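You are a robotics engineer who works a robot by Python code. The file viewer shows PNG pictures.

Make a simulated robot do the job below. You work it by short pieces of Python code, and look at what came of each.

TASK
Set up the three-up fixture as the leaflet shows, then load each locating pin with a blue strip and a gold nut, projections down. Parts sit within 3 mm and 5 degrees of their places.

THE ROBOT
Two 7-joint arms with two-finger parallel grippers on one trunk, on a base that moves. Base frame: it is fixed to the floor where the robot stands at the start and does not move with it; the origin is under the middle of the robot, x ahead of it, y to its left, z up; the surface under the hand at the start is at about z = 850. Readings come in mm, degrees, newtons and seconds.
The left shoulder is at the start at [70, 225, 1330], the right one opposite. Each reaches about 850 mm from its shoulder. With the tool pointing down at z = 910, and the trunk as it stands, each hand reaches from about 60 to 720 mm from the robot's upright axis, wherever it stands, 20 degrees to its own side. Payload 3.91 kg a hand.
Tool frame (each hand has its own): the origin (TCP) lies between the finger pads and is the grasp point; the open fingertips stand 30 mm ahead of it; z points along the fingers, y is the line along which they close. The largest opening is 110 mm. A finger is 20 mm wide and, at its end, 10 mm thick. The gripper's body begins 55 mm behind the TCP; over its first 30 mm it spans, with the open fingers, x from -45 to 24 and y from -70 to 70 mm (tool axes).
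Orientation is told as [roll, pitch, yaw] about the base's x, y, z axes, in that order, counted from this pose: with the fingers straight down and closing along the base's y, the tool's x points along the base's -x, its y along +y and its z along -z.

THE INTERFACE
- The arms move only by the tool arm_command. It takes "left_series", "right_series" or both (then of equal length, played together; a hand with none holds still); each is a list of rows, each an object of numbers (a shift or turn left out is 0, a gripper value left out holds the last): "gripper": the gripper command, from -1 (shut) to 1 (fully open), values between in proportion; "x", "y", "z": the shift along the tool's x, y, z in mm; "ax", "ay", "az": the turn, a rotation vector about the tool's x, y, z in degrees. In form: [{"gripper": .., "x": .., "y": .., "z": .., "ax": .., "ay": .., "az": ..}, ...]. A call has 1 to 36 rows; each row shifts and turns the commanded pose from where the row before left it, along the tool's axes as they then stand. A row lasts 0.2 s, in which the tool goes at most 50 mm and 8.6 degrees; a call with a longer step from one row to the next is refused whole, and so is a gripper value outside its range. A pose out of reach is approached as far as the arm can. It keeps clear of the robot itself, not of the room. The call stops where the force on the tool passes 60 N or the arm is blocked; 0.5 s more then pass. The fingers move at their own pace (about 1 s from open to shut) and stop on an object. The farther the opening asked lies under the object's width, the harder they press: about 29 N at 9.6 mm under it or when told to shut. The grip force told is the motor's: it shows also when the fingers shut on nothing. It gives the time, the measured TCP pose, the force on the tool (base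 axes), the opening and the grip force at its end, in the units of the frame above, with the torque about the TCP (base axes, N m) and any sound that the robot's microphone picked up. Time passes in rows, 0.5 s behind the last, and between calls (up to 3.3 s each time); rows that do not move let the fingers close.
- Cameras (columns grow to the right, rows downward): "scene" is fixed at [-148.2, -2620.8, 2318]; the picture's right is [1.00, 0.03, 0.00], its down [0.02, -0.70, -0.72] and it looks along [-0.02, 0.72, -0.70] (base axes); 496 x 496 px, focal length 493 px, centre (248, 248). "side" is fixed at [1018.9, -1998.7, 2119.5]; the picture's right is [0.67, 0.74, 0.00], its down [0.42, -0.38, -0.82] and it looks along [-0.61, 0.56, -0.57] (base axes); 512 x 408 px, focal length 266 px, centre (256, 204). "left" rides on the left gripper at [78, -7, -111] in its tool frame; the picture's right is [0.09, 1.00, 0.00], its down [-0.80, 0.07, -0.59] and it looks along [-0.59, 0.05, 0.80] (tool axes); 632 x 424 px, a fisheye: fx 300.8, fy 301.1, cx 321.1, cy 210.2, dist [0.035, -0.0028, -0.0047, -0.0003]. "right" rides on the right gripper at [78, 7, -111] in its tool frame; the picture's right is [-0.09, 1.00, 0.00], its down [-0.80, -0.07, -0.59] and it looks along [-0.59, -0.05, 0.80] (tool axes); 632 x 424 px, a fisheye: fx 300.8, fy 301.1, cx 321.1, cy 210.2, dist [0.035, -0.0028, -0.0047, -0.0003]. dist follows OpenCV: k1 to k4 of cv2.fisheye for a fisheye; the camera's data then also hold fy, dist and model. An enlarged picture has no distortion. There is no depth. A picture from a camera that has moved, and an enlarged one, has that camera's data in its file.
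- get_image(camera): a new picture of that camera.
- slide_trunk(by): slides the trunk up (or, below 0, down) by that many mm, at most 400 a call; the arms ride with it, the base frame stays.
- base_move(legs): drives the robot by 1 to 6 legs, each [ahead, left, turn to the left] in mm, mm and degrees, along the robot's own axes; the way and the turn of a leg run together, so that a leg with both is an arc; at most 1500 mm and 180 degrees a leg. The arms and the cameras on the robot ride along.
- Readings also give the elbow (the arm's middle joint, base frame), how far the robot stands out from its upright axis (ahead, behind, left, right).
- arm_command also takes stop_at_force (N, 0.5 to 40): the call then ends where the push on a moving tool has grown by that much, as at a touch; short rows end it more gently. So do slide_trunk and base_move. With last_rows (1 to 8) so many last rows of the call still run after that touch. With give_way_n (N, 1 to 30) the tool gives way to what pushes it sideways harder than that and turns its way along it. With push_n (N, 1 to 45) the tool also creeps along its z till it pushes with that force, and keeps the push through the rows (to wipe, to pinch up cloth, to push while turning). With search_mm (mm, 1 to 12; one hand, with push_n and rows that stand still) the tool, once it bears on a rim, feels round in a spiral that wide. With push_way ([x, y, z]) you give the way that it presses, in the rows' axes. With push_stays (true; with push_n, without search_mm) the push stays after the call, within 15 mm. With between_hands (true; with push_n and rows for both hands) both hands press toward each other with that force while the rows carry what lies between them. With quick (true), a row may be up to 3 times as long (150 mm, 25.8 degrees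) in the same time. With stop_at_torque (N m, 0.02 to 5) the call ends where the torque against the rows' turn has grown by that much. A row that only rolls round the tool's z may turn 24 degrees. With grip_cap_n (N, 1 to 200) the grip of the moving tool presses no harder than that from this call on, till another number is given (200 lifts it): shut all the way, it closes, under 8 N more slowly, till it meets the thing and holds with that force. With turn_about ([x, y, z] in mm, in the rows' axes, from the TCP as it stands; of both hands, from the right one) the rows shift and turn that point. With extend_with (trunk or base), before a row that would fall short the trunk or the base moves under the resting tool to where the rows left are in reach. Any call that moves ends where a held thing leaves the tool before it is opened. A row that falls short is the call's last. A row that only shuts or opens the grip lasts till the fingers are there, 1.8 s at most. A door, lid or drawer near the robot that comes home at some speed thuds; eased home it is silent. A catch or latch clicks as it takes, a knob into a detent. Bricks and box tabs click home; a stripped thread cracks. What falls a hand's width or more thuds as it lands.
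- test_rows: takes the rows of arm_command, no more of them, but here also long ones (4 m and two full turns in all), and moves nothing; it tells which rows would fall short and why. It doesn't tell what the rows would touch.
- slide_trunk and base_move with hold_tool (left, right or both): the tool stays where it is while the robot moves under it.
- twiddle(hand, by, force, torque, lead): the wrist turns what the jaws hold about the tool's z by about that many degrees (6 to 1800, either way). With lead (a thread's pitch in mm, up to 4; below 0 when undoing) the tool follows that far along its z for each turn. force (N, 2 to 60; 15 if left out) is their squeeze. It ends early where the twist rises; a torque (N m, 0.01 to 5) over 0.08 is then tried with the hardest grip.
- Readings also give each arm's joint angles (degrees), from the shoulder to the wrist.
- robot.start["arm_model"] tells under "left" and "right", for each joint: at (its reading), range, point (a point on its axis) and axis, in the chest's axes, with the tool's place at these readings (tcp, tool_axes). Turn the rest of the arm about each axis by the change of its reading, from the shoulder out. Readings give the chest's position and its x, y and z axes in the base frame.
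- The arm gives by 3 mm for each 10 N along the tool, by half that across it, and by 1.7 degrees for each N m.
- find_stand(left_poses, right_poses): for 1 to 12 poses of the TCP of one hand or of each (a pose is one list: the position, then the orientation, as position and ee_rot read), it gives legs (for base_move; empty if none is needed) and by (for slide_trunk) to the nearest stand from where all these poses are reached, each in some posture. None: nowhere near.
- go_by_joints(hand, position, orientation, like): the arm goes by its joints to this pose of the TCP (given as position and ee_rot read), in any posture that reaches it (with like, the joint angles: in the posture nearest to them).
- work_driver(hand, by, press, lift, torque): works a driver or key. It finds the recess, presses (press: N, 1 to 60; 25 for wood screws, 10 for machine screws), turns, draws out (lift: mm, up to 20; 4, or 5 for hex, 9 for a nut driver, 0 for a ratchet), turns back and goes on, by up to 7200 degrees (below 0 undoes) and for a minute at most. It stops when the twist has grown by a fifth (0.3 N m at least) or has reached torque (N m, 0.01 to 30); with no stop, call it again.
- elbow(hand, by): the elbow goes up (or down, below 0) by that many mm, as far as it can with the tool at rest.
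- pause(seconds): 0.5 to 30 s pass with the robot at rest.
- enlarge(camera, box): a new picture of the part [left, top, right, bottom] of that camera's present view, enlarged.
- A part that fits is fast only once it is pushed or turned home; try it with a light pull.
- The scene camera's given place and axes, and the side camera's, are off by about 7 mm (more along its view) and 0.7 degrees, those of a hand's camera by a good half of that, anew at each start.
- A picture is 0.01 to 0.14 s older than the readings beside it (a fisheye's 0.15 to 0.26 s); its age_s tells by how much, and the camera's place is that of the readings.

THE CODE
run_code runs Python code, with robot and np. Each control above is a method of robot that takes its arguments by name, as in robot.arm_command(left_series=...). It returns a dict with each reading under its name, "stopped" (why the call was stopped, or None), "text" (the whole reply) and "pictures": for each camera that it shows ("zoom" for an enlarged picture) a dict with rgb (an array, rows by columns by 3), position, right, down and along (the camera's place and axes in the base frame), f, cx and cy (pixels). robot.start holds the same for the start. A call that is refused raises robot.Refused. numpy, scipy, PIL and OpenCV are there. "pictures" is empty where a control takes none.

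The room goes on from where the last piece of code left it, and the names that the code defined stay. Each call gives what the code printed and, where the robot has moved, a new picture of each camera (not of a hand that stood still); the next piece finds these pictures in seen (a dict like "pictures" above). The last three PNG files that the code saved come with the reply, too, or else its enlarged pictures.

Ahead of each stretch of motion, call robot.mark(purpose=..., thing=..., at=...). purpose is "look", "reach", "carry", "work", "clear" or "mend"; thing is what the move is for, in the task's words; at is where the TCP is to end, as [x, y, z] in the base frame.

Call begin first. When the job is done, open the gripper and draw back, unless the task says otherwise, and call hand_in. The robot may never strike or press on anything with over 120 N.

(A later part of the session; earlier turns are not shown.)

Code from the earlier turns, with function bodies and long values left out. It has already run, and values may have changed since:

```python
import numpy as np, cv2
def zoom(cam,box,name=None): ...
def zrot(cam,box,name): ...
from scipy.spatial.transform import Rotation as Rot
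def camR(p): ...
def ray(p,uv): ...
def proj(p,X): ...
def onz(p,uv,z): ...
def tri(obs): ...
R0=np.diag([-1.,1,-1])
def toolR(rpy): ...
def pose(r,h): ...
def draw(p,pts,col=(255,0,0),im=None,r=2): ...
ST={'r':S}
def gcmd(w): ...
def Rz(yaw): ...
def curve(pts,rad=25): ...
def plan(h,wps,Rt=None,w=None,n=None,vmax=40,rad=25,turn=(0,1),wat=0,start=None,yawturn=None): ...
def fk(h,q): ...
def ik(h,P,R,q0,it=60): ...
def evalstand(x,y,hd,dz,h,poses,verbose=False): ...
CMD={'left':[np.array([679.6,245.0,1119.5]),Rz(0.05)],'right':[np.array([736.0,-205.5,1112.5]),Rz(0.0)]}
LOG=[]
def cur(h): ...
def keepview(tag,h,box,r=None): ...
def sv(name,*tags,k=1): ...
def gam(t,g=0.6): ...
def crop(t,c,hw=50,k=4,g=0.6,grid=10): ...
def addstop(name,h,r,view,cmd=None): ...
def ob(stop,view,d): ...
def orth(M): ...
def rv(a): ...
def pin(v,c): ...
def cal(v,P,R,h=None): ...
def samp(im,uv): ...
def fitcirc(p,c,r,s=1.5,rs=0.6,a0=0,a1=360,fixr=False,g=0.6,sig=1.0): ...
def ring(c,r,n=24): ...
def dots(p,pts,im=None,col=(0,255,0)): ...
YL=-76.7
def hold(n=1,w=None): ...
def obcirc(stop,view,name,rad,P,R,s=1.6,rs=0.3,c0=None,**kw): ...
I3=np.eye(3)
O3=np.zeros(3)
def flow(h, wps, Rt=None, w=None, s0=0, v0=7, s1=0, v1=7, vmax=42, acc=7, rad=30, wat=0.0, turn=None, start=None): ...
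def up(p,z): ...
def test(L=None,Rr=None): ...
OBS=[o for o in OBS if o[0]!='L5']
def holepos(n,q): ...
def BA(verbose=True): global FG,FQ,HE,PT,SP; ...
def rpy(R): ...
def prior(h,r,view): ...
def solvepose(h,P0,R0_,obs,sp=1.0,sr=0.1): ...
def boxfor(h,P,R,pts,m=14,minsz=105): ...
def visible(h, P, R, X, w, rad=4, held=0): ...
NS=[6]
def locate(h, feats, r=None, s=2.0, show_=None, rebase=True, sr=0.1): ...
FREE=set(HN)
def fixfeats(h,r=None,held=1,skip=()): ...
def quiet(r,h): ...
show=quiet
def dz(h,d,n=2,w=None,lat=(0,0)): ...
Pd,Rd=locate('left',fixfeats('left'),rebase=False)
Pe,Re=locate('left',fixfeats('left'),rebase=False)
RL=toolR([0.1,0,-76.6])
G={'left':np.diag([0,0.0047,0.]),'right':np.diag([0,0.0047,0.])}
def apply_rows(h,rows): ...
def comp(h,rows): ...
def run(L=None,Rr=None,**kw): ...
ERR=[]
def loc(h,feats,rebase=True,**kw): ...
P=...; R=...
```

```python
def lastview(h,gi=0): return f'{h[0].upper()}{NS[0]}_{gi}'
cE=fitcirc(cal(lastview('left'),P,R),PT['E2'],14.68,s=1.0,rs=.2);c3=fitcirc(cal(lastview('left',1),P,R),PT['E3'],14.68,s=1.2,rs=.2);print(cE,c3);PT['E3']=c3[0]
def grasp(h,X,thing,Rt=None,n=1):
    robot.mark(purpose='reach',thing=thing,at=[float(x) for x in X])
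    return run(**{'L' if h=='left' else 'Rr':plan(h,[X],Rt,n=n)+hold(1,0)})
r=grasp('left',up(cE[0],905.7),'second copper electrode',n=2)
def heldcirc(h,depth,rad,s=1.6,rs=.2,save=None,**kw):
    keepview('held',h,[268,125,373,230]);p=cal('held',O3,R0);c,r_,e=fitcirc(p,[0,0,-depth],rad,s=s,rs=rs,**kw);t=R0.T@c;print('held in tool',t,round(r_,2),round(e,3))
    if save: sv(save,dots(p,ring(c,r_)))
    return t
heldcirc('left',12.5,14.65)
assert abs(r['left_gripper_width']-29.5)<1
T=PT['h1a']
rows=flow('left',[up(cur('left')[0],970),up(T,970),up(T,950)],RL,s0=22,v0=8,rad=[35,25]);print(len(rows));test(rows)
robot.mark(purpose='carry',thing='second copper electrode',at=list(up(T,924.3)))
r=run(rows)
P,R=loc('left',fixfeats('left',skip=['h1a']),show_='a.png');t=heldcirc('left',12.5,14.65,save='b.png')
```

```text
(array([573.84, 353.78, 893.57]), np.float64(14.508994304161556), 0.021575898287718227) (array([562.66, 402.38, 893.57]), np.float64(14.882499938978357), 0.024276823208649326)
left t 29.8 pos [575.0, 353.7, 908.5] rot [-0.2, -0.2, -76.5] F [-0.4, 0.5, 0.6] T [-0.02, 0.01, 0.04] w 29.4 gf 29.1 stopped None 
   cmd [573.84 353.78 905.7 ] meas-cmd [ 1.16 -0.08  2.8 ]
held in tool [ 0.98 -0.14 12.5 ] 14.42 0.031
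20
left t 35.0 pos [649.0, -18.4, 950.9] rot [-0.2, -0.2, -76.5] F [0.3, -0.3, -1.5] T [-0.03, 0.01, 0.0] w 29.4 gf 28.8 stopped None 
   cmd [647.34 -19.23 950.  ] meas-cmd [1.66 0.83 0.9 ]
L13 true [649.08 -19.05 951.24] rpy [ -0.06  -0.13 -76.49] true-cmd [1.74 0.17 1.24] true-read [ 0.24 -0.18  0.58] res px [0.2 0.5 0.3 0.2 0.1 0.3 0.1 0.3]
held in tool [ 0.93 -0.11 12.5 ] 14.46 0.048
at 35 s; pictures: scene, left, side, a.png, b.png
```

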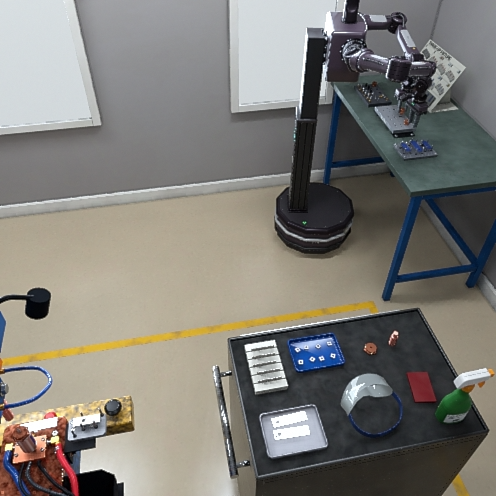

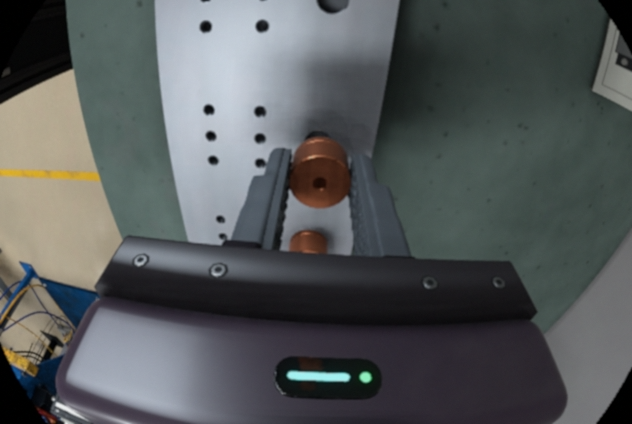

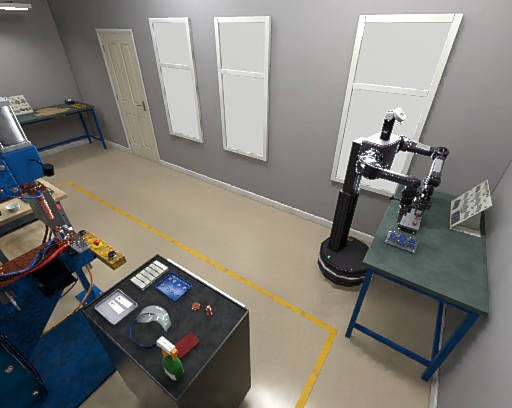

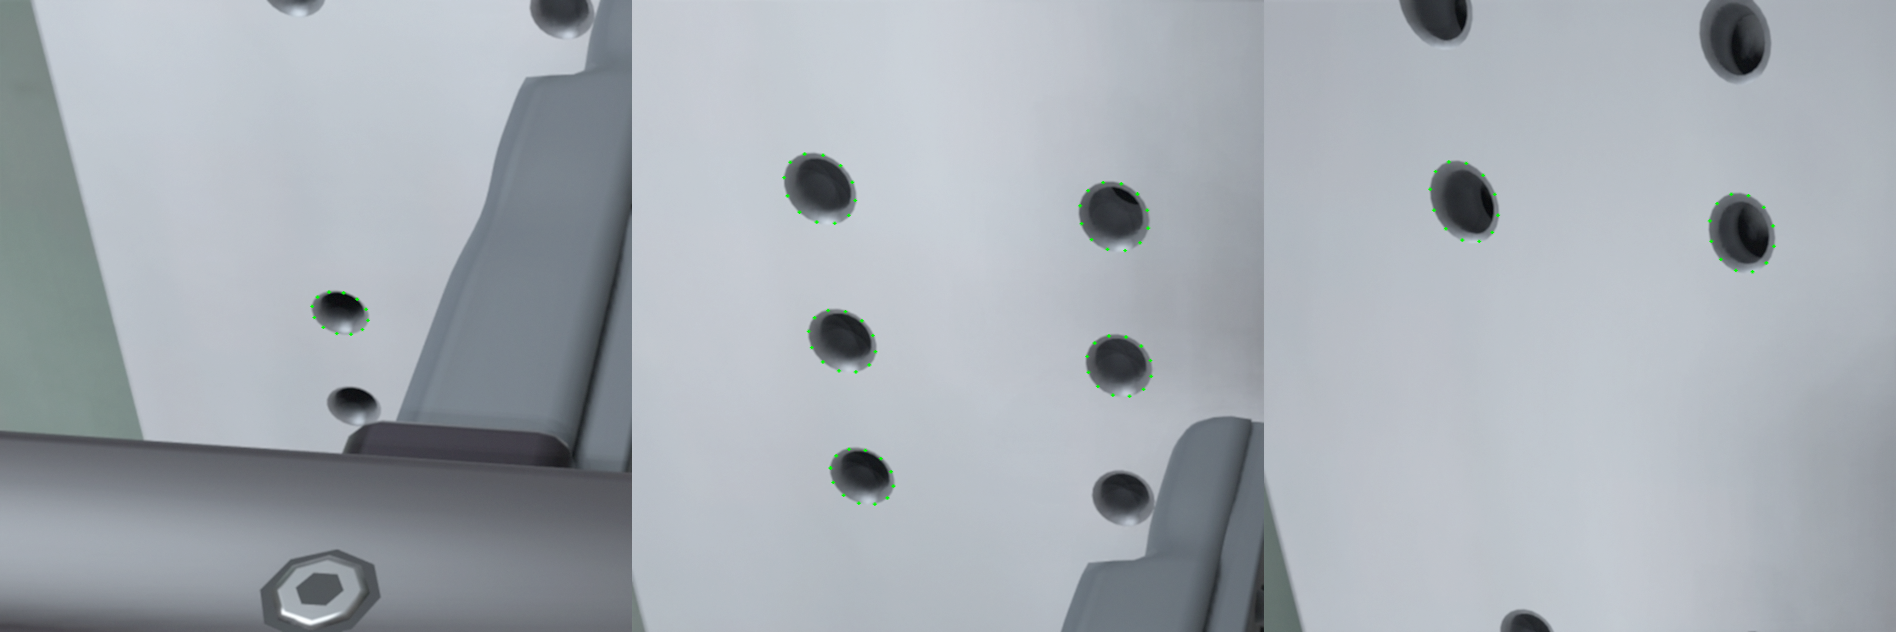

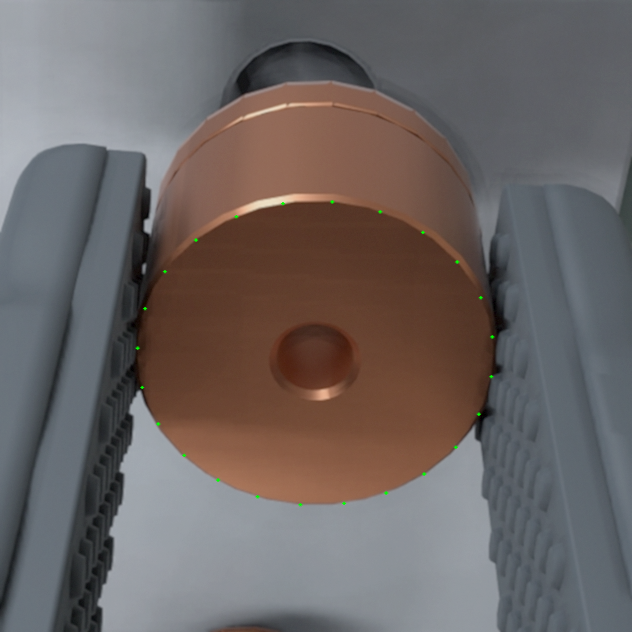

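```python
def A(h,rows,**kw): return run(**{'L' if h=='left' else 'Rr':rows},**kw)
def lower(h,xy,zend,z1=None,step=4.5,Rt=None):
    P,R=cur(h);Rt=R if Rt is None else Rt;z1=P[2]-3 if z1 is None else z1
    rows=plan(h,[up(xy,z1)],Rt,n=2);n=int(np.ceil((z1-zend)/step));Rr=Rt
    d=Rr.T@np.array([0,0,(zend-z1)/n]);return rows+[dict(x=float(d[0]),y=float(d[1]),z=float(d[2])) for _ in range(n)]
def heard(r): return [l for l in r['text'].split('\n') if l.startswith('heard')]
tg=PT['h1a']-R@np.array([0.8,-0.11,0])
robot.mark(purpose='carry',thing='second copper electrode',at=list(up(tg,924.3)))
r=A('left',lower('left',tg,917.5),stop_at_force=22)
FREE.discard('h1a');Pa,Ra=loc('left',fixfeats('left'),rebase=False)
def pull(h,Pa,thing,F=4.0,feats=None):
    r=ST['r'];d=(r[h+'_force'][2]+F)/2.3-0.4
    robot.mark(purpose='work',thing=thing,at=[float(x) for x in Pa]);r=A(h,dz(h,d,2)+hold(2))
    Pb,Rb=loc(h,fixfeats(h) if feats is None else feats,rebase=False);print('rise',round(Pb[2]-Pa[2],2));return r,Pb
if heard(r) and not r['stopped']: r,Pb=pull('left',Pa,'second copper electrode')
```

```text
left t 37.1 pos [647.2, -20.0, 924.9] rot [0.2, -0.2, -76.5] F [1.4, 1.7, 16.6] T [0.01, 0.05, 0.01] w 29.4 gf 29.0 stopped None ['heard: snap']
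   cmd [647.64 -19.98 917.5 ] meas-cmd [-0.44 -0.02  7.4 ]
L14 true [647.44 -19.73 925.38] rpy [  0.23  -0.2  -76.49] true-cmd [-0.2   0.25  7.88] true-read [0.2  0.21 1.09] res px [0.4 0.2 0.1 0.5 0.5 0.3 0.7]
left t 37.9 pos [647.3, -20.0, 924.9] rot [0.1, -0.3, -76.5] F [1.5, -3.2, -3.5] T [-0.03, -0.11, 0.05] w 29.5 gf 28.8 stopped None 
   cmd [647.64 -19.98 926.06] meas-cmd [-0.34 -0.02 -1.16]
L15 true [647.54 -19.71 924.99] rpy [  0.16  -0.26 -76.47] true-cmd [-0.09  0.26 -1.06] true-read [0.24 0.24 0.68] res px [0.4 0.2 0.3 0.5 0.3 0.1 0.5]
rise -0.38
at 38 s; pictures: scene, left, side, 134_zoom.png, 136_zoom.png, 137_zoom.png
```

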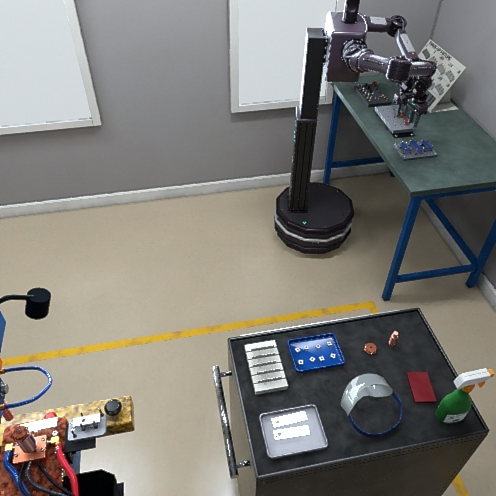

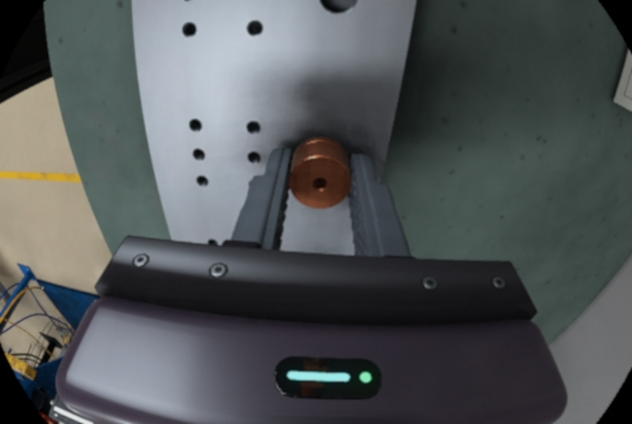

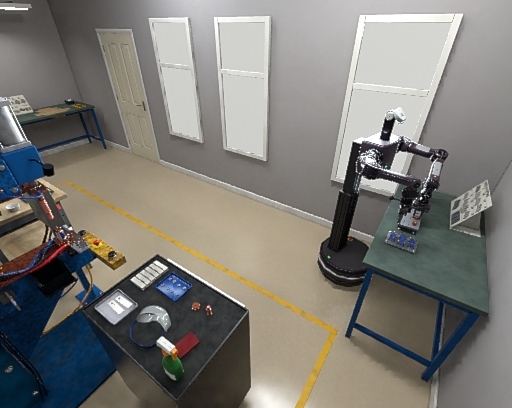

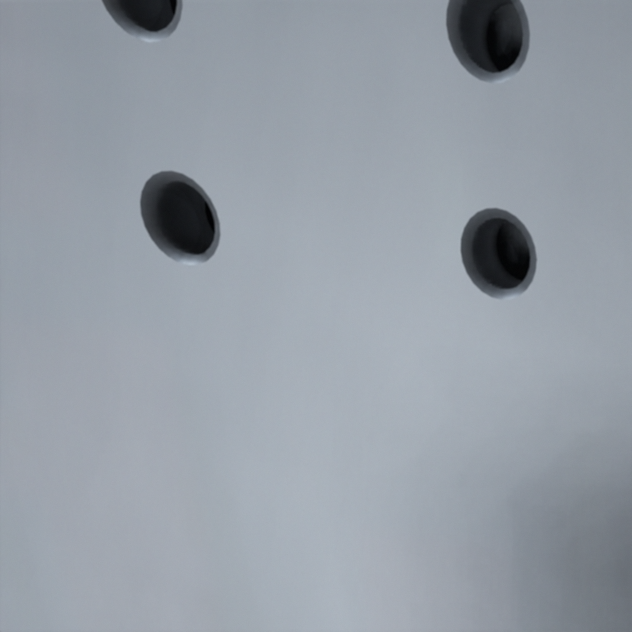

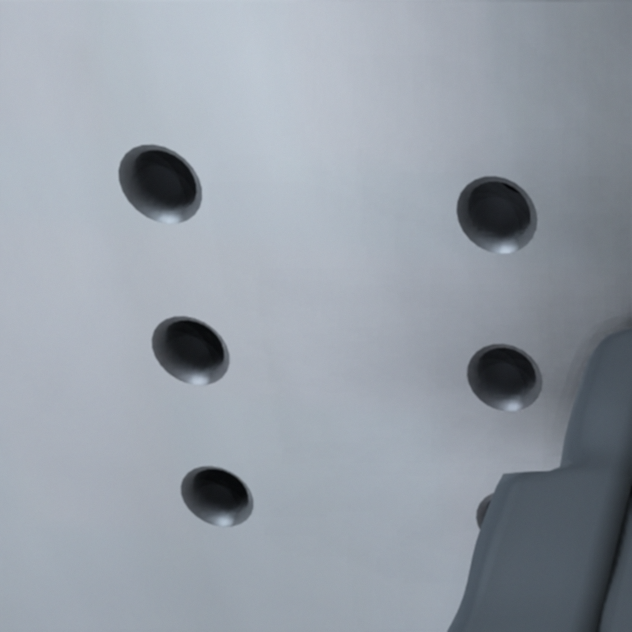

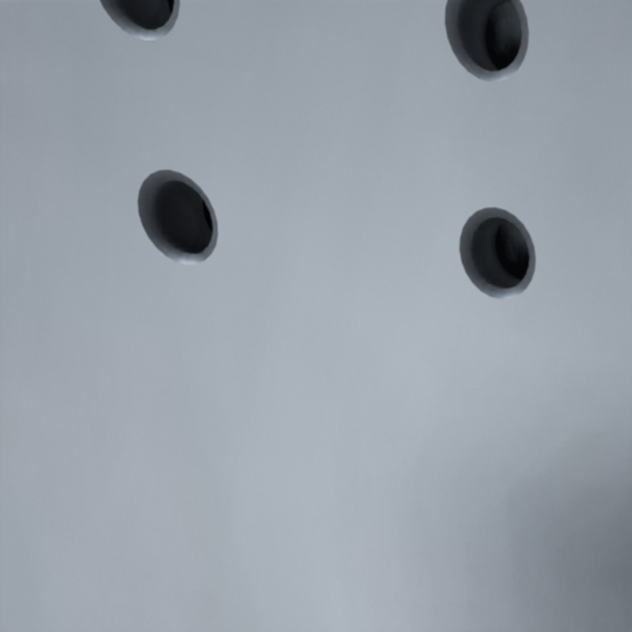

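```python
G['left'][0,1]=-0.004;G['left'][2,1]=-0.0035
def release_to(h,w,thing,nxt,X,zt,Rt=None,w2=None,s0=10,s1=18,rad=(28,30),via=None):
    P=cur(h)[0];robot.mark(purpose='clear',thing=thing,at=list(up(P,zt)))
    A(h,hold(1,w))
    rows=flow(h,[up(P,zt)]+(via or [])+[up(X,zt),X],RL if Rt is None else Rt,s0=s0,v0=10,s1=s1,v1=11,rad=list(rad) if via is None else 30,w=w2,wat=s0+25,turn=(s0+15,s1+5));test(**{'L' if h=='left' else 'Rr':rows})
    robot.mark(purpose='reach',thing=nxt,at=[float(x) for x in X]);return A(h,rows)
r=release_to('left',44,'second copper electrode','third copper electrode',up(PT['E3'],905.7),968)
P,R=loc('left',[[('E3',PT['E3'],14.55)],[('B3',PT['B3'],6.05),('B2',PT['B2'],6.05)]],show_='a.png')
```

```text
left t 38.9 pos [647.9, -19.1, 926.2] rot [0.1, 0.3, -76.4] F [0.2, 0.1, 0.6] T [-0.03, -0.01, 0.02] w 44.5 gf 0.1 stopped None 
   cmd [647.64 -19.98 926.06] meas-cmd [0.26 0.88 0.14]
left t 44.3 pos [564.3, 401.4, 907.6] rot [0.2, 0.1, -76.6] F [0.3, -0.1, 0.1] T [-0.04, 0.02, 0.0] w 44.5 gf 0.0 stopped None 
   cmd [562.66 402.38 905.7 ] meas-cmd [ 1.64 -0.98  1.9 ]
L16 true [563.26 401.35 906.16] rpy [  0.21  -0.02 -76.77] true-cmd [ 0.6  -1.03  0.46] true-read [-1.22  0.47 -0.21] res px [0.4 5.1 1.5]
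at 44 s; pictures: scene, left, side, a.png
```

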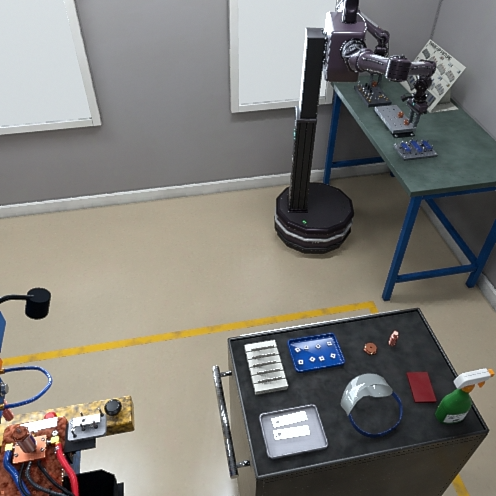

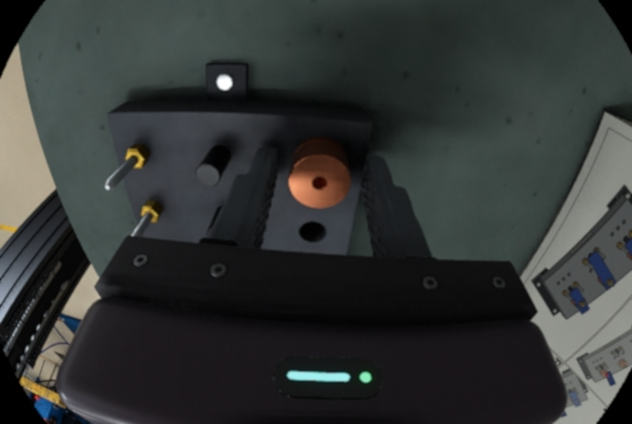

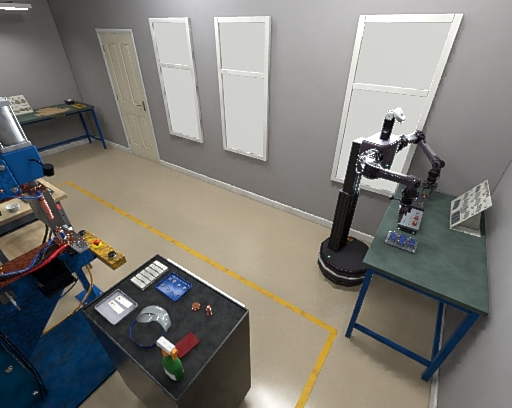

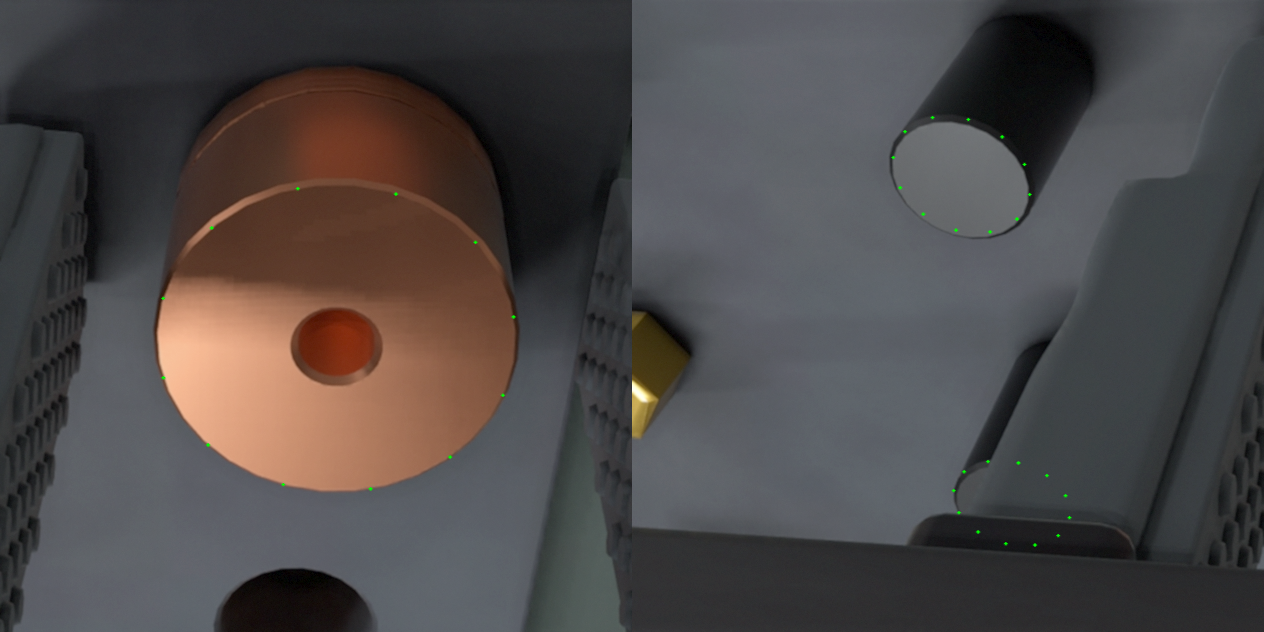

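```python
OBS=[o for o in OBS if not(o[0]=='L16' and o[2]=='B2')]
r=grasp('left',[562.75,401.8,906.0],'third copper electrode')
heldcirc('left',12.5,14.55);assert abs(r['left_gripper_width']-29.5)<1
def carry(h,T,zt,zpre,thing,zfin,Rt=None,s0=22,v0=8,rad=(35,25),s1=0,via=None,turn=None):
    rows=flow(h,[up(cur(h)[0],zt)]+(via or [])+[up(T,zt),up(T,zpre)],RL if Rt is None else Rt,s0=s0,v0=v0,s1=s1,rad=list(rad) if via is None else 25,turn=turn);test(**{'L' if h=='left' else 'Rr':rows})
    robot.mark(purpose='carry',thing=thing,at=[float(x) for x in up(T,zfin)]);return A(h,rows)
r=carry('left',PT['h2a']-RL@[0.6,-0.1,0],970,950,'third copper electrode',924.5)
P,R=loc('left',fixfeats('left',skip=['h2a']),show_='a.png');t=heldcirc('left',12.5,14.55,save='b.png')
```

```text
left t 45.6 pos [563.1, 403.9, 907.0] rot [-0.1, 0.0, -76.5] F [0.1, 0.9, 0.0] T [0.02, -0.04, -0.01] w 29.5 gf 28.4 stopped None 
   cmd [562.75 401.8  906.  ] meas-cmd [0.35 2.1  1.  ]
held in tool [ 1.04 -0.12 12.5 ] 14.45 0.023
left t 50.6 pos [626.3, 65.3, 950.2] rot [-0.1, 0.1, -76.5] F [-0.4, 0.7, -2.0] T [0.02, -0.01, 0.02] w 29.5 gf 29.4 stopped None 
   cmd [627.91  62.8  950.  ] meas-cmd [-1.61  2.5   0.2 ]
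L17 true [626.31  64.28 949.32] rpy [ -0.1    0.07 -76.5 ] true-cmd [-1.6   1.48 -0.68] true-read [ 0.12 -1.5  -0.38] res px [0.2 0.1 0.3 0.2 0.2]
held in tool [ 0.98 -0.09 12.5 ] 14.5 0.048
at 51 s; pictures: scene, left, side, a.png, b.png
```

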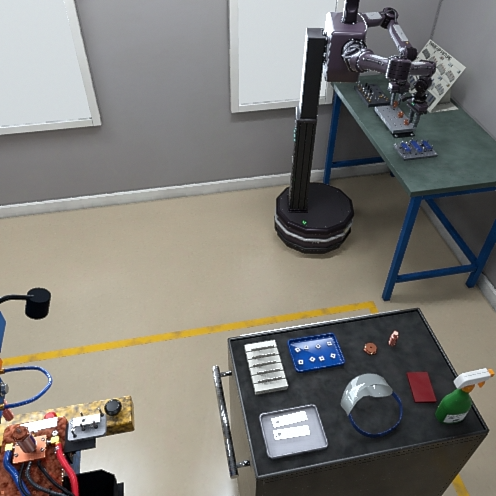

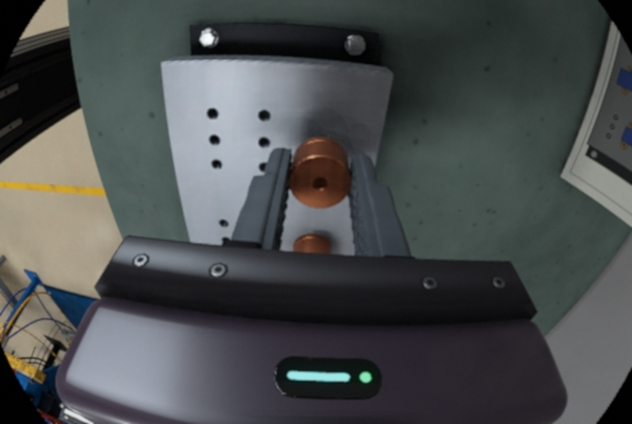

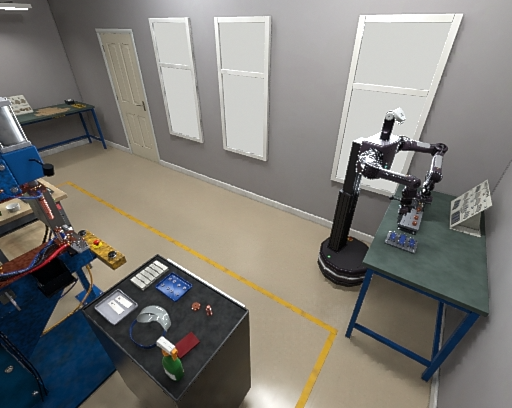

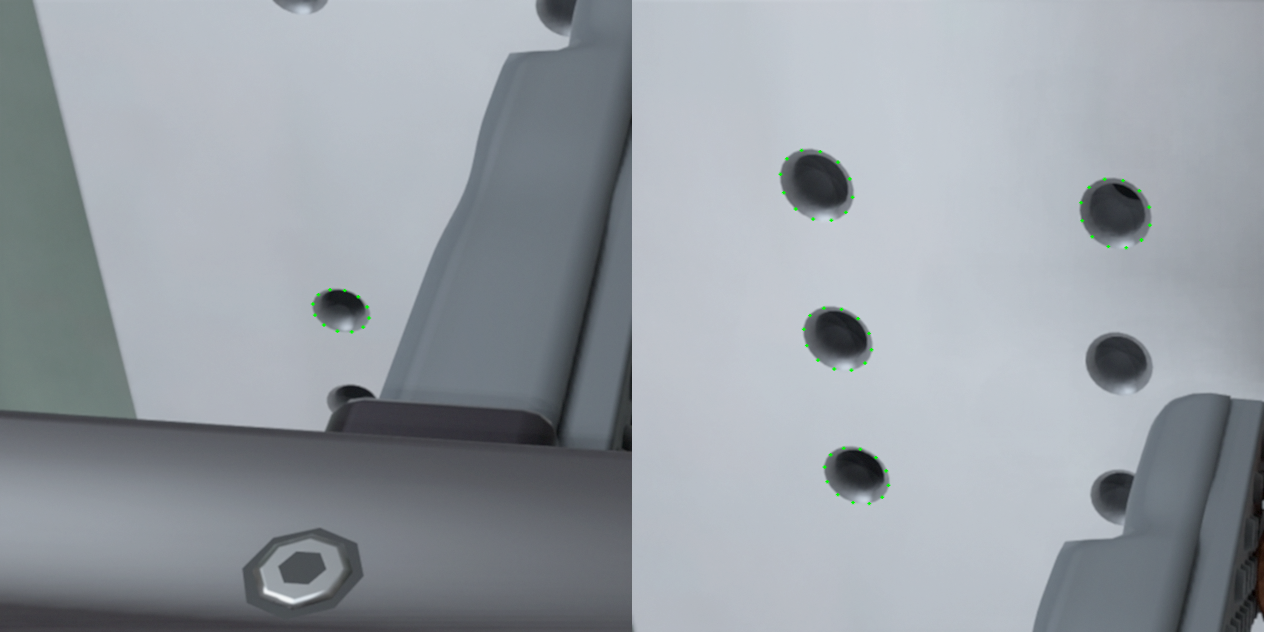

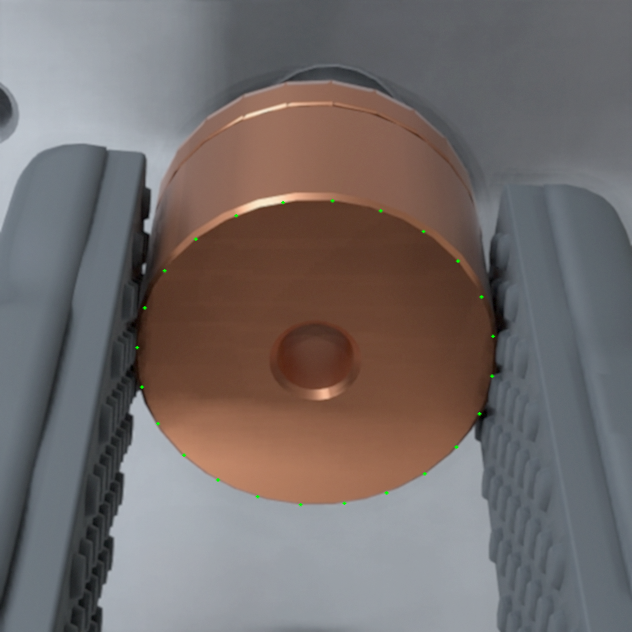

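```python
G['left'][0,1]=-0.0015;G['left'][1,1]=0.003;G['left'][2,1]=-0.0015
tg=PT['h2a']-R@np.array([0.7,-0.1,0])
robot.mark(purpose='carry',thing='third copper electrode',at=list(up(tg,924.5)))
r=A('left',lower('left',tg,917.5),stop_at_force=22)
FREE.discard('h2a');Pa,Ra=loc('left',fixfeats('left'),rebase=False)
if heard(r) and not r['stopped']: r,Pb=pull('left',Pa,'third copper electrode',F=5)
BA()
for n in('P1','P2','P3','B1','B2','B3','G1','G2','G3','G4','G5','NA','NB','S1','K1','K2','E1'):print(n,PT[n])
keepview('R18','right',[470,130,620,225]);sv('a.png',gam('R18'))
```

```text
left t 52.6 pos [628.0, 63.7, 925.2] rot [0.0, 0.1, -76.5] F [-1.5, 2.5, 17.7] T [0.05, 0.08, -0.02] w 29.2 gf 28.7 stopped None ['heard: snap']
   cmd [627.93  62.7  917.5 ] meas-cmd [0.07 1.   7.7 ]
L18 true [627.92  62.67 925.19] rpy [  0.1    0.06 -76.51] true-cmd [-0.01 -0.03  7.69] true-read [ 0.36 -0.48  0.06] res px [0.2 0.2 0.2 0.5 0.3]
left t 53.5 pos [628.0, 63.6, 925.1] rot [0.0, 0.1, -76.5] F [0.0, 1.3, -6.8] T [-0.01, -0.08, 0.01] w 29.5 gf 29.0 stopped None 
   cmd [627.93  62.7  926.97] meas-cmd [ 0.07  0.9  -1.87]
L19 true [627.94  62.63 924.94] rpy [  0.08   0.05 -76.51] true-cmd [ 0.01 -0.07 -2.03] true-read [ 0.35 -0.51 -0.09] res px [0.2 0.2 0.1 0.4 0.3]
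rise -0.25
rms 0.4343604333550305 1.4649054686430403 HE [-1.99  0.97  1.79 -0.09  0.27  0.09  1.55 -1.97 -3.69  0.08  0.05  0.2 ] finger [ 0.91  9.76 30.03] FQ [647.14 -19.17 889.65  13.34  84.92  17.5   35.91  67.86]
L0 [ 463.45  302.64 1120.01] [ 0.55 -0.36  0.31 -0.13 -0.04 -0.01] rpy [-0.03  0.06  0.09] 
L1 [ 680.41  245.29 1119.37] [ 1.11 -0.21 -0.43 -0.03 -0.01 -0.07] rpy [-0.03  0.19  0.03] 
L2 [586.92 305.06 952.93] [ 1.22  0.16 -0.27  0.06 -0.1   0.04] rpy [ -0.19  -0.07 -77.06] [-1.08 -0.94  0.93]
R0 [ 520.04 -146.48 1112.43] [-0.46  1.62 -0.27 -0.01  0.02  0.05] rpy [-0.01  0.02  0.05] 
R1 [ 735.63 -204.61 1113.42] [ 0.13 -0.21  1.62  0.05  0.03 -0.02] rpy [-0.05  0.13 -0.02] 
R2 [ 619.41 -339.72 1051.  ] [ 0.01 -0.12  0.2  -0.07 -0.03 -0.  ] rpy [-0.08  0.1  19.8 ] [-0.59  0.28  1.  ]
L3 [585.   305.37 906.26] [-0.9   0.17  0.96 -0.02  0.03  0.1 ] rpy [  0.07  -0.22 -76.9 ] [0.13 0.45 0.56]
L4 [586.03 304.65 905.99] [-0.27 -1.25 -0.41  0.06 -0.1  -0.05] rpy [ -0.09   0.23 -76.95] [ 0.53 -0.45  0.29]
L5 [ 666.13 -104.07  953.36] [-1.37 -1.37 -1.44 -0.04 -0.08 -0.08] rpy [ -0.03   0.15 -76.88] [ 0.33 -1.69 -0.64]
L7 [ 666.99 -102.32  926.12] [ 0.59  0.78  0.52  0.01 -0.07 -0.02] rpy [  0.27  -0.11 -76.52] [-0.27  0.12  2.62]
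L8 [ 666.99 -102.53  924.  ] [-0.11  0.07 -0.    0.03 -0.   -0.03] rpy [  0.11  -0.07 -76.53] [-0.26  0.2   5.  ]
L9 [ 666.99 -102.54  923.96] [-0.01  0.06 -0.04  0.04 -0.03 -0.03] rpy [  0.13  -0.07 -76.53] [-0.27  0.2   7.96]
L10 [ 666.99 -102.54  923.96] [-0.01  0.06 -0.04  0.03 -0.02 -0.03] rpy [  0.12  -0.07 -76.53] [-0.27  0.2  -0.04]
L11 [ 666.99 -102.53  923.97] [-0.01  0.07 -0.03  0.02 -0.02 -0.03] rpy [  0.12  -0.08 -76.53] [-0.27  0.21 -1.63]
L12 [571.44 356.33 904.58] [-0.26 -0.07 -0.82  0.05 -0.05  0.  ] rpy [  0.16  -0.06 -76.5 ] [-2.82  2.39 -1.12]
L13 [648.83 -18.99 950.95] [-0.17 -0.59  0.05  0.07 -0.14  0.01] rpy [ -0.05  -0.16 -76.49] [1.48 0.23 0.95]
L14 [647.19 -19.66 925.04] [-0.01  0.34  0.14 -0.01 -0.04  0.01] rpy [  0.24  -0.22 -76.49] [-0.44  0.32  7.54]
L15 [647.3  -19.65 924.66] [ 0.    0.35 -0.24  0.03 -0.05  0.02] rpy [  0.16  -0.29 -76.48] [-0.33  0.32 -1.39]
L16 [563.36 401.27 905.69] [-0.94 -0.13 -1.91 -0.03  0.03 -0.03] rpy [  0.17   0.08 -76.63] [ 0.69 -1.1  -0.01]
L17 [626.17  64.45 949.13] [-0.13 -0.85 -1.07 -0.05 -0.01 -0.  ] rpy [ -0.1    0.05 -76.5 ] [-1.74  1.65 -0.87]
L18 [627.76  62.77 924.86] [-0.24 -0.93 -0.34 -0.02 -0.12  0.  ] rpy [  0.11   0.05 -76.5 ] [-0.18  0.07  7.36]
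L19 [627.78  62.74 924.62] [-0.22 -0.86 -0.48 -0.03 -0.1   0.  ] rpy [  0.09   0.04 -76.5 ] [-0.15  0.04 -2.35]
big [('L0a', 'S3', array([-2.2, -0.7])), ('L2b', 'G4', array([-2., -1.]))]
P1 [555.28 195.32 895.5 ]
P2 [546.13 234.34 895.64]
P3 [536.85 273.24 895.76]
B1 [527.42 312.09 893.09]
B2 [518.13 351.03 893.02]
B3 [509.11 390.02 893.7 ]
G1 [506.4  183.8  909.69]
G2 [497.25 222.82 909.57]
G3 [488.15 261.76 909.5 ]
G4 [479.07 300.6  909.69]
G5 [469.69 339.42 909.73]
NA [512.31 276.02 878.42]
NB [580.07 244.47 878.57]
S1 [609.82 204.14 884.79]
K1 [493.31 156.16 870.15]
K2 [638.76 190.28 870.77]
E1 [585.84 305.22 893.42]
at 54 s; pictures: scene, left, side, a.png
```

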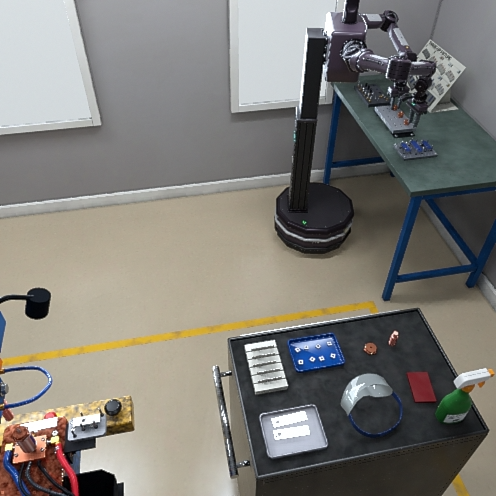

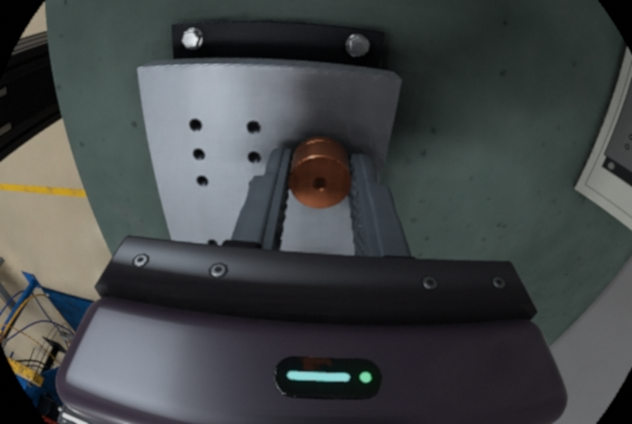

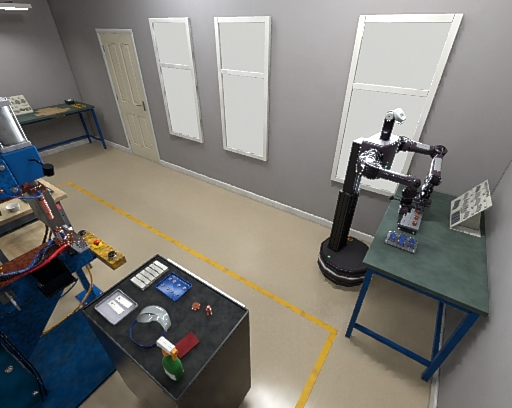

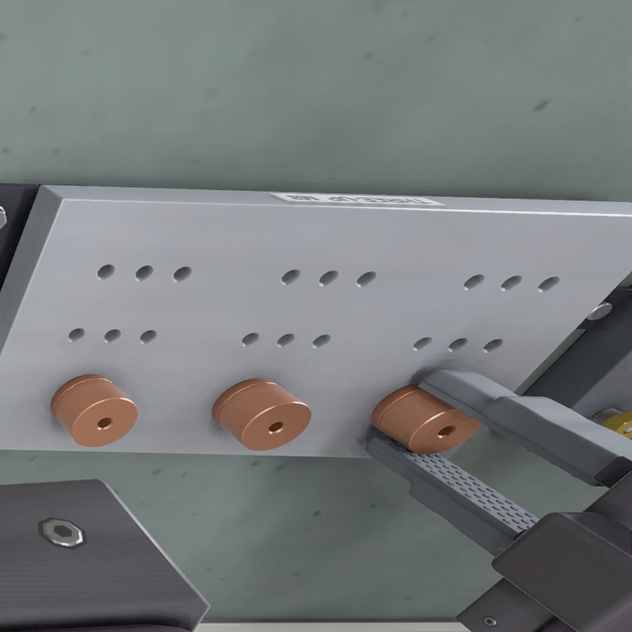

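```python
def sideview(p,X,z0,z1,hw=10,k=16):
    # the picture resampled on the upright plane through X that faces the camera; grid every 2 mm
    d=np.array(X[:2])-p['position'][:2];d/=np.linalg.norm(d);s=np.array([d[1],-d[0],0])
    a=np.arange(-hw,hw,1/k);z=np.arange(z1,z0,-1/k);Q=np.array([X[0],X[1],0])+a[None,:,None]*s+z[:,None,None]*np.array([0,0,1.])
    o=samp(gam(p['rgb'],.6).astype(float),proj(p,Q.reshape(-1,3))).reshape(len(z),len(a),3).astype(np.uint8).copy()
    for zz in range(int(np.ceil(z0/2)*2),int(z1)+1,2):
        y=int((z1-zz)*k)
        for aa in range(-hw+1,hw,1): cv2.circle(o,(int((aa+hw)*k),y),0 if aa else 1,(255,0,0),-1)
        cv2.putText(o,str(zz),(0,y+4),0,0.35,(255,255,0),1)
    return o
sv('a.png',sideview(cal('R0c',*SP['R0']),PT['P3'],862,902),sideview(cal('R0c',*SP['R0']),PT['P2'],862,902),sideview(cal('L2b',*SP['L2']),PT['P3'],862,902),sideview(cal('L0a',*SP['L0']),PT['P1'],862,902))
sv('b.png',sideview(cal('R0c',*SP['R0']),PT['G3'],862,914,12,13),sideview(cal('L3d',*SP['L3']),PT['G3'],862,914,12,13),sideview(cal('R0c',*SP['R0']),PT['B1'],862,914,12,13),sideview(cal('R0c',*SP['R0']),PT['S1'],862,914,12,13))
```

```text
at 54 s; pictures: a.png, b.png
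```

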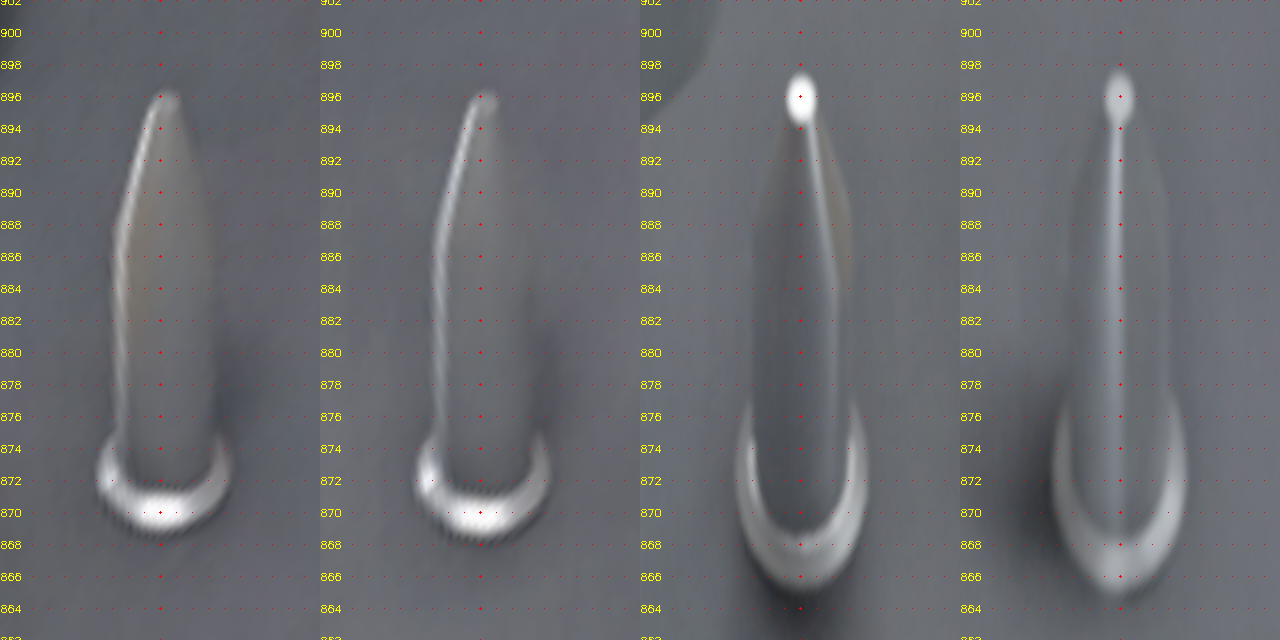

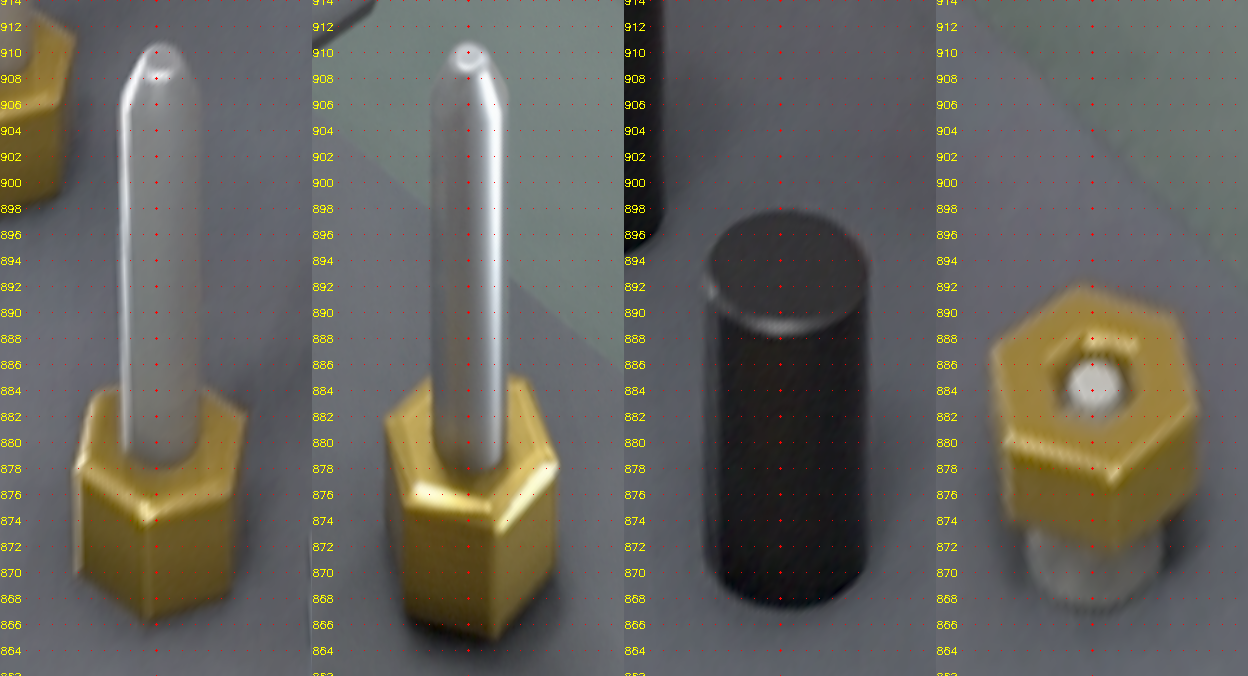

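```python
r=release_to('left',42,'third copper electrode','first locating pin',up(PT['P1'],906),962,w2=18,s0=16,s1=22,rad=(22,26))
P0,R0_=pose(r,'left')
keepview('t1','left',[268,110,373,215]);keepview('t2','left',[60,20,260,240]);keepview('t3','left',[270,0,470,200]);sv('a.png',gam('t1'),gam('t2'),gam('t3'))
```

```text
left t 55.2 pos [628.4, 62.2, 925.8] rot [0.0, 0.1, -76.5] F [-0.7, 0.4, -0.3] T [0.02, -0.03, -0.01] w 42.4 gf 0.0 stopped None 
   cmd [627.93  62.7  926.97] meas-cmd [ 0.47 -0.5  -1.17]
left t 58.4 pos [557.5, 196.4, 905.8] rot [-0.1, 0.1, -76.6] F [0.2, 0.1, -0.5] T [0.05, 0.04, 0.0] w 18.3 gf 0.0 stopped None 
   cmd [555.28 195.32 906.  ] meas-cmd [ 2.22  1.08 -0.2 ]
at 58 s; pictures: scene, left, side, a.png
```

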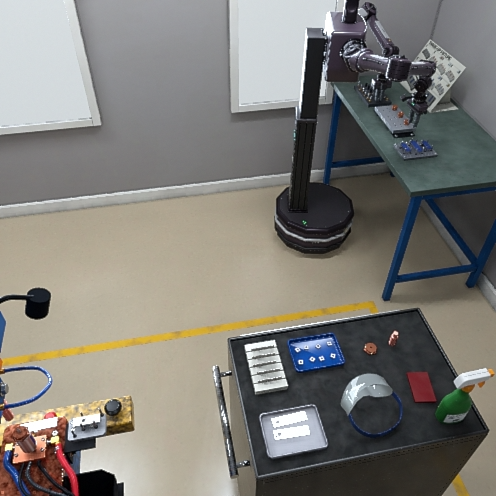

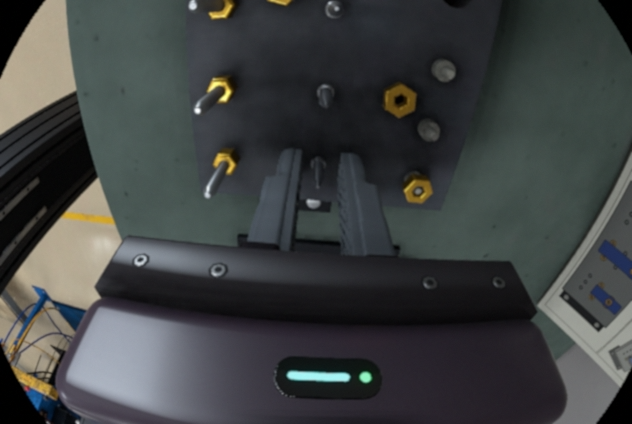

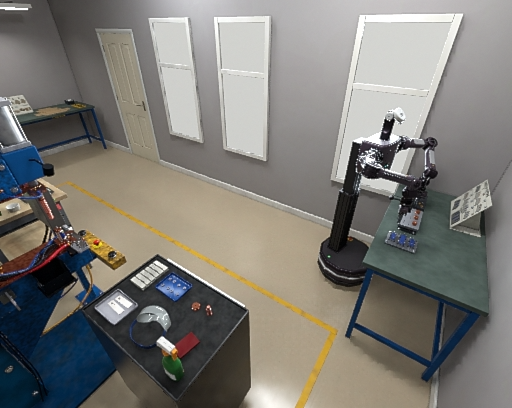

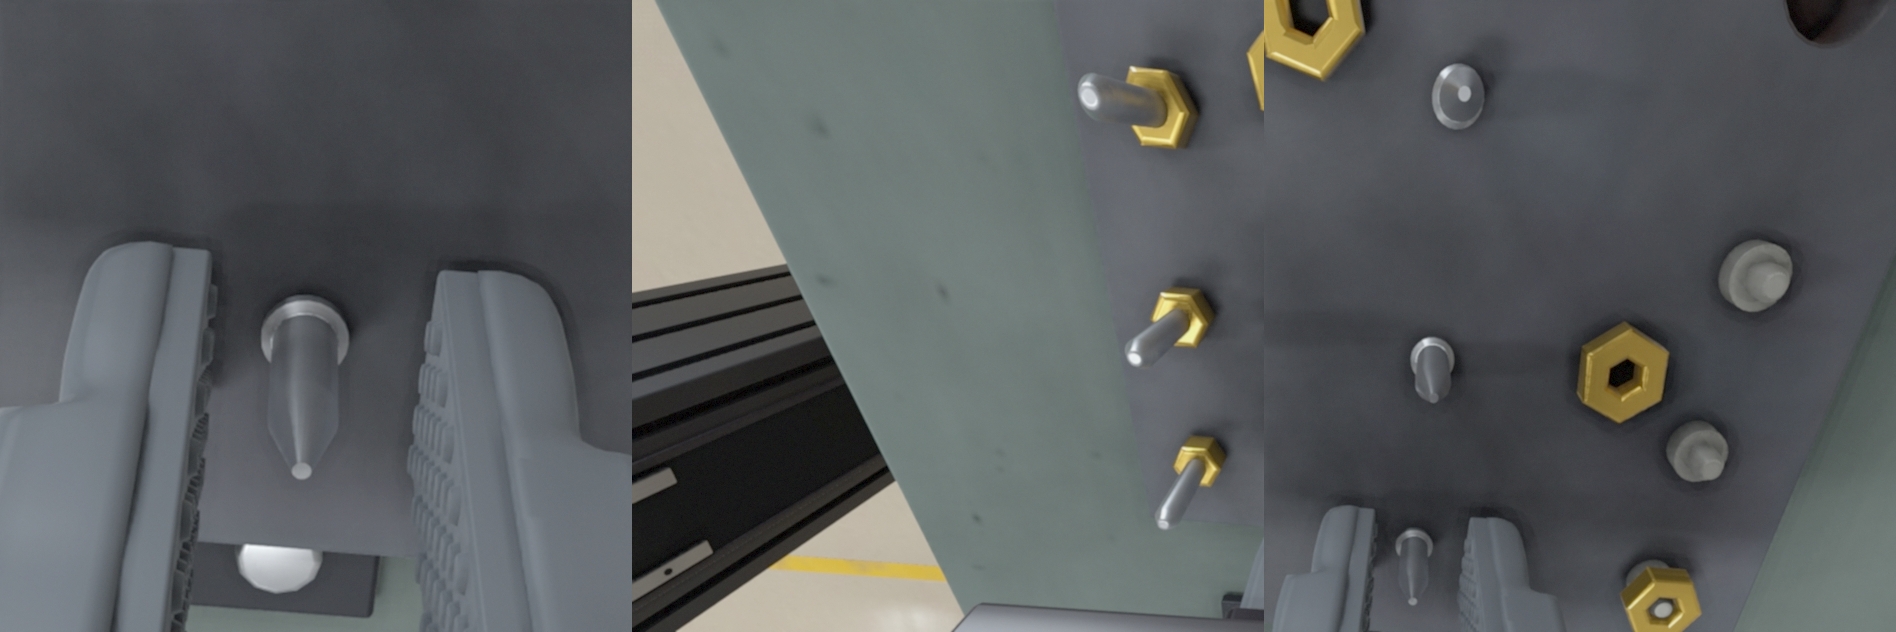

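```python
fitcirc0=fitcirc if 'fitcirc0' not in globals() else fitcirc0
def fitblob(p,c,r,s=2.0):
    k=20;n=int((s+2.6*r)*k);a=np.arange(-n,n+1)/k;Q=np.array(c,float)+a[None,:,None]*np.array([1.,0,0])+a[:,None,None]*np.array([0,1.,0])
    im=samp(p['rgb'].astype(float),proj(p,Q.reshape(-1,3))).reshape(len(a),len(a),3).min(2)
    rr=np.hypot(*np.meshgrid(*[np.arange(-int(1.6*r*k),int(1.6*r*k)+1)/k]*2));ker=(rr<0.95*r)*1.;ker/=ker.sum();k2=((rr>1.1*r)&(rr<1.55*r))*1.;ker-=k2/k2.sum()
    o=cv2.filter2D(im,-1,ker);o[np.hypot(*np.meshgrid(a,a))>s*1.3]=-1e9;j,i=np.unravel_index(o.argmax(),o.shape)
    return Q[j,i],r,float(o.max())
def fitcirc(p,c,r,s=1.5,**kw): return fitblob(p,c,r,max(s,0.6)) if r<2 else fitcirc0(p,c,r,s=s,**kw)
RAD=dict(P=0.8,G=1.3,S=1.8,B=6.05)
def ft(*groups): return [[(n,PT[n],RAD[n[0]]) for n in g.split()] for g in groups]
P,R=loc('left',ft('P1 P2','G1 G2','G3 P3','S1'),show_='a.png')
print('P1 in tool',R.T@(PT['P1']-P),fitcirc(cal(lastview('left'),P,R),up(PT['P1'],872.6),4.1,s=1,rs=.2,a0=-10,a1=215))
```

```text
L20 true [556.02 196.82 908.6 ] rpy [ -0.02  -0.   -76.65] true-cmd [0.74 1.5  2.6 ] true-read [-1.47  0.37  2.61] res px [0.5 0.6 1.  0.5 0.8 1.2 0.7]
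P1 in tool [-1.29 -1.06 13.1 ] (array([555.33, 195.3 , 872.6 ]), np.float64(4.138487882800915), 0.022495829248796458)
at 58 s; pictures: a.png
```

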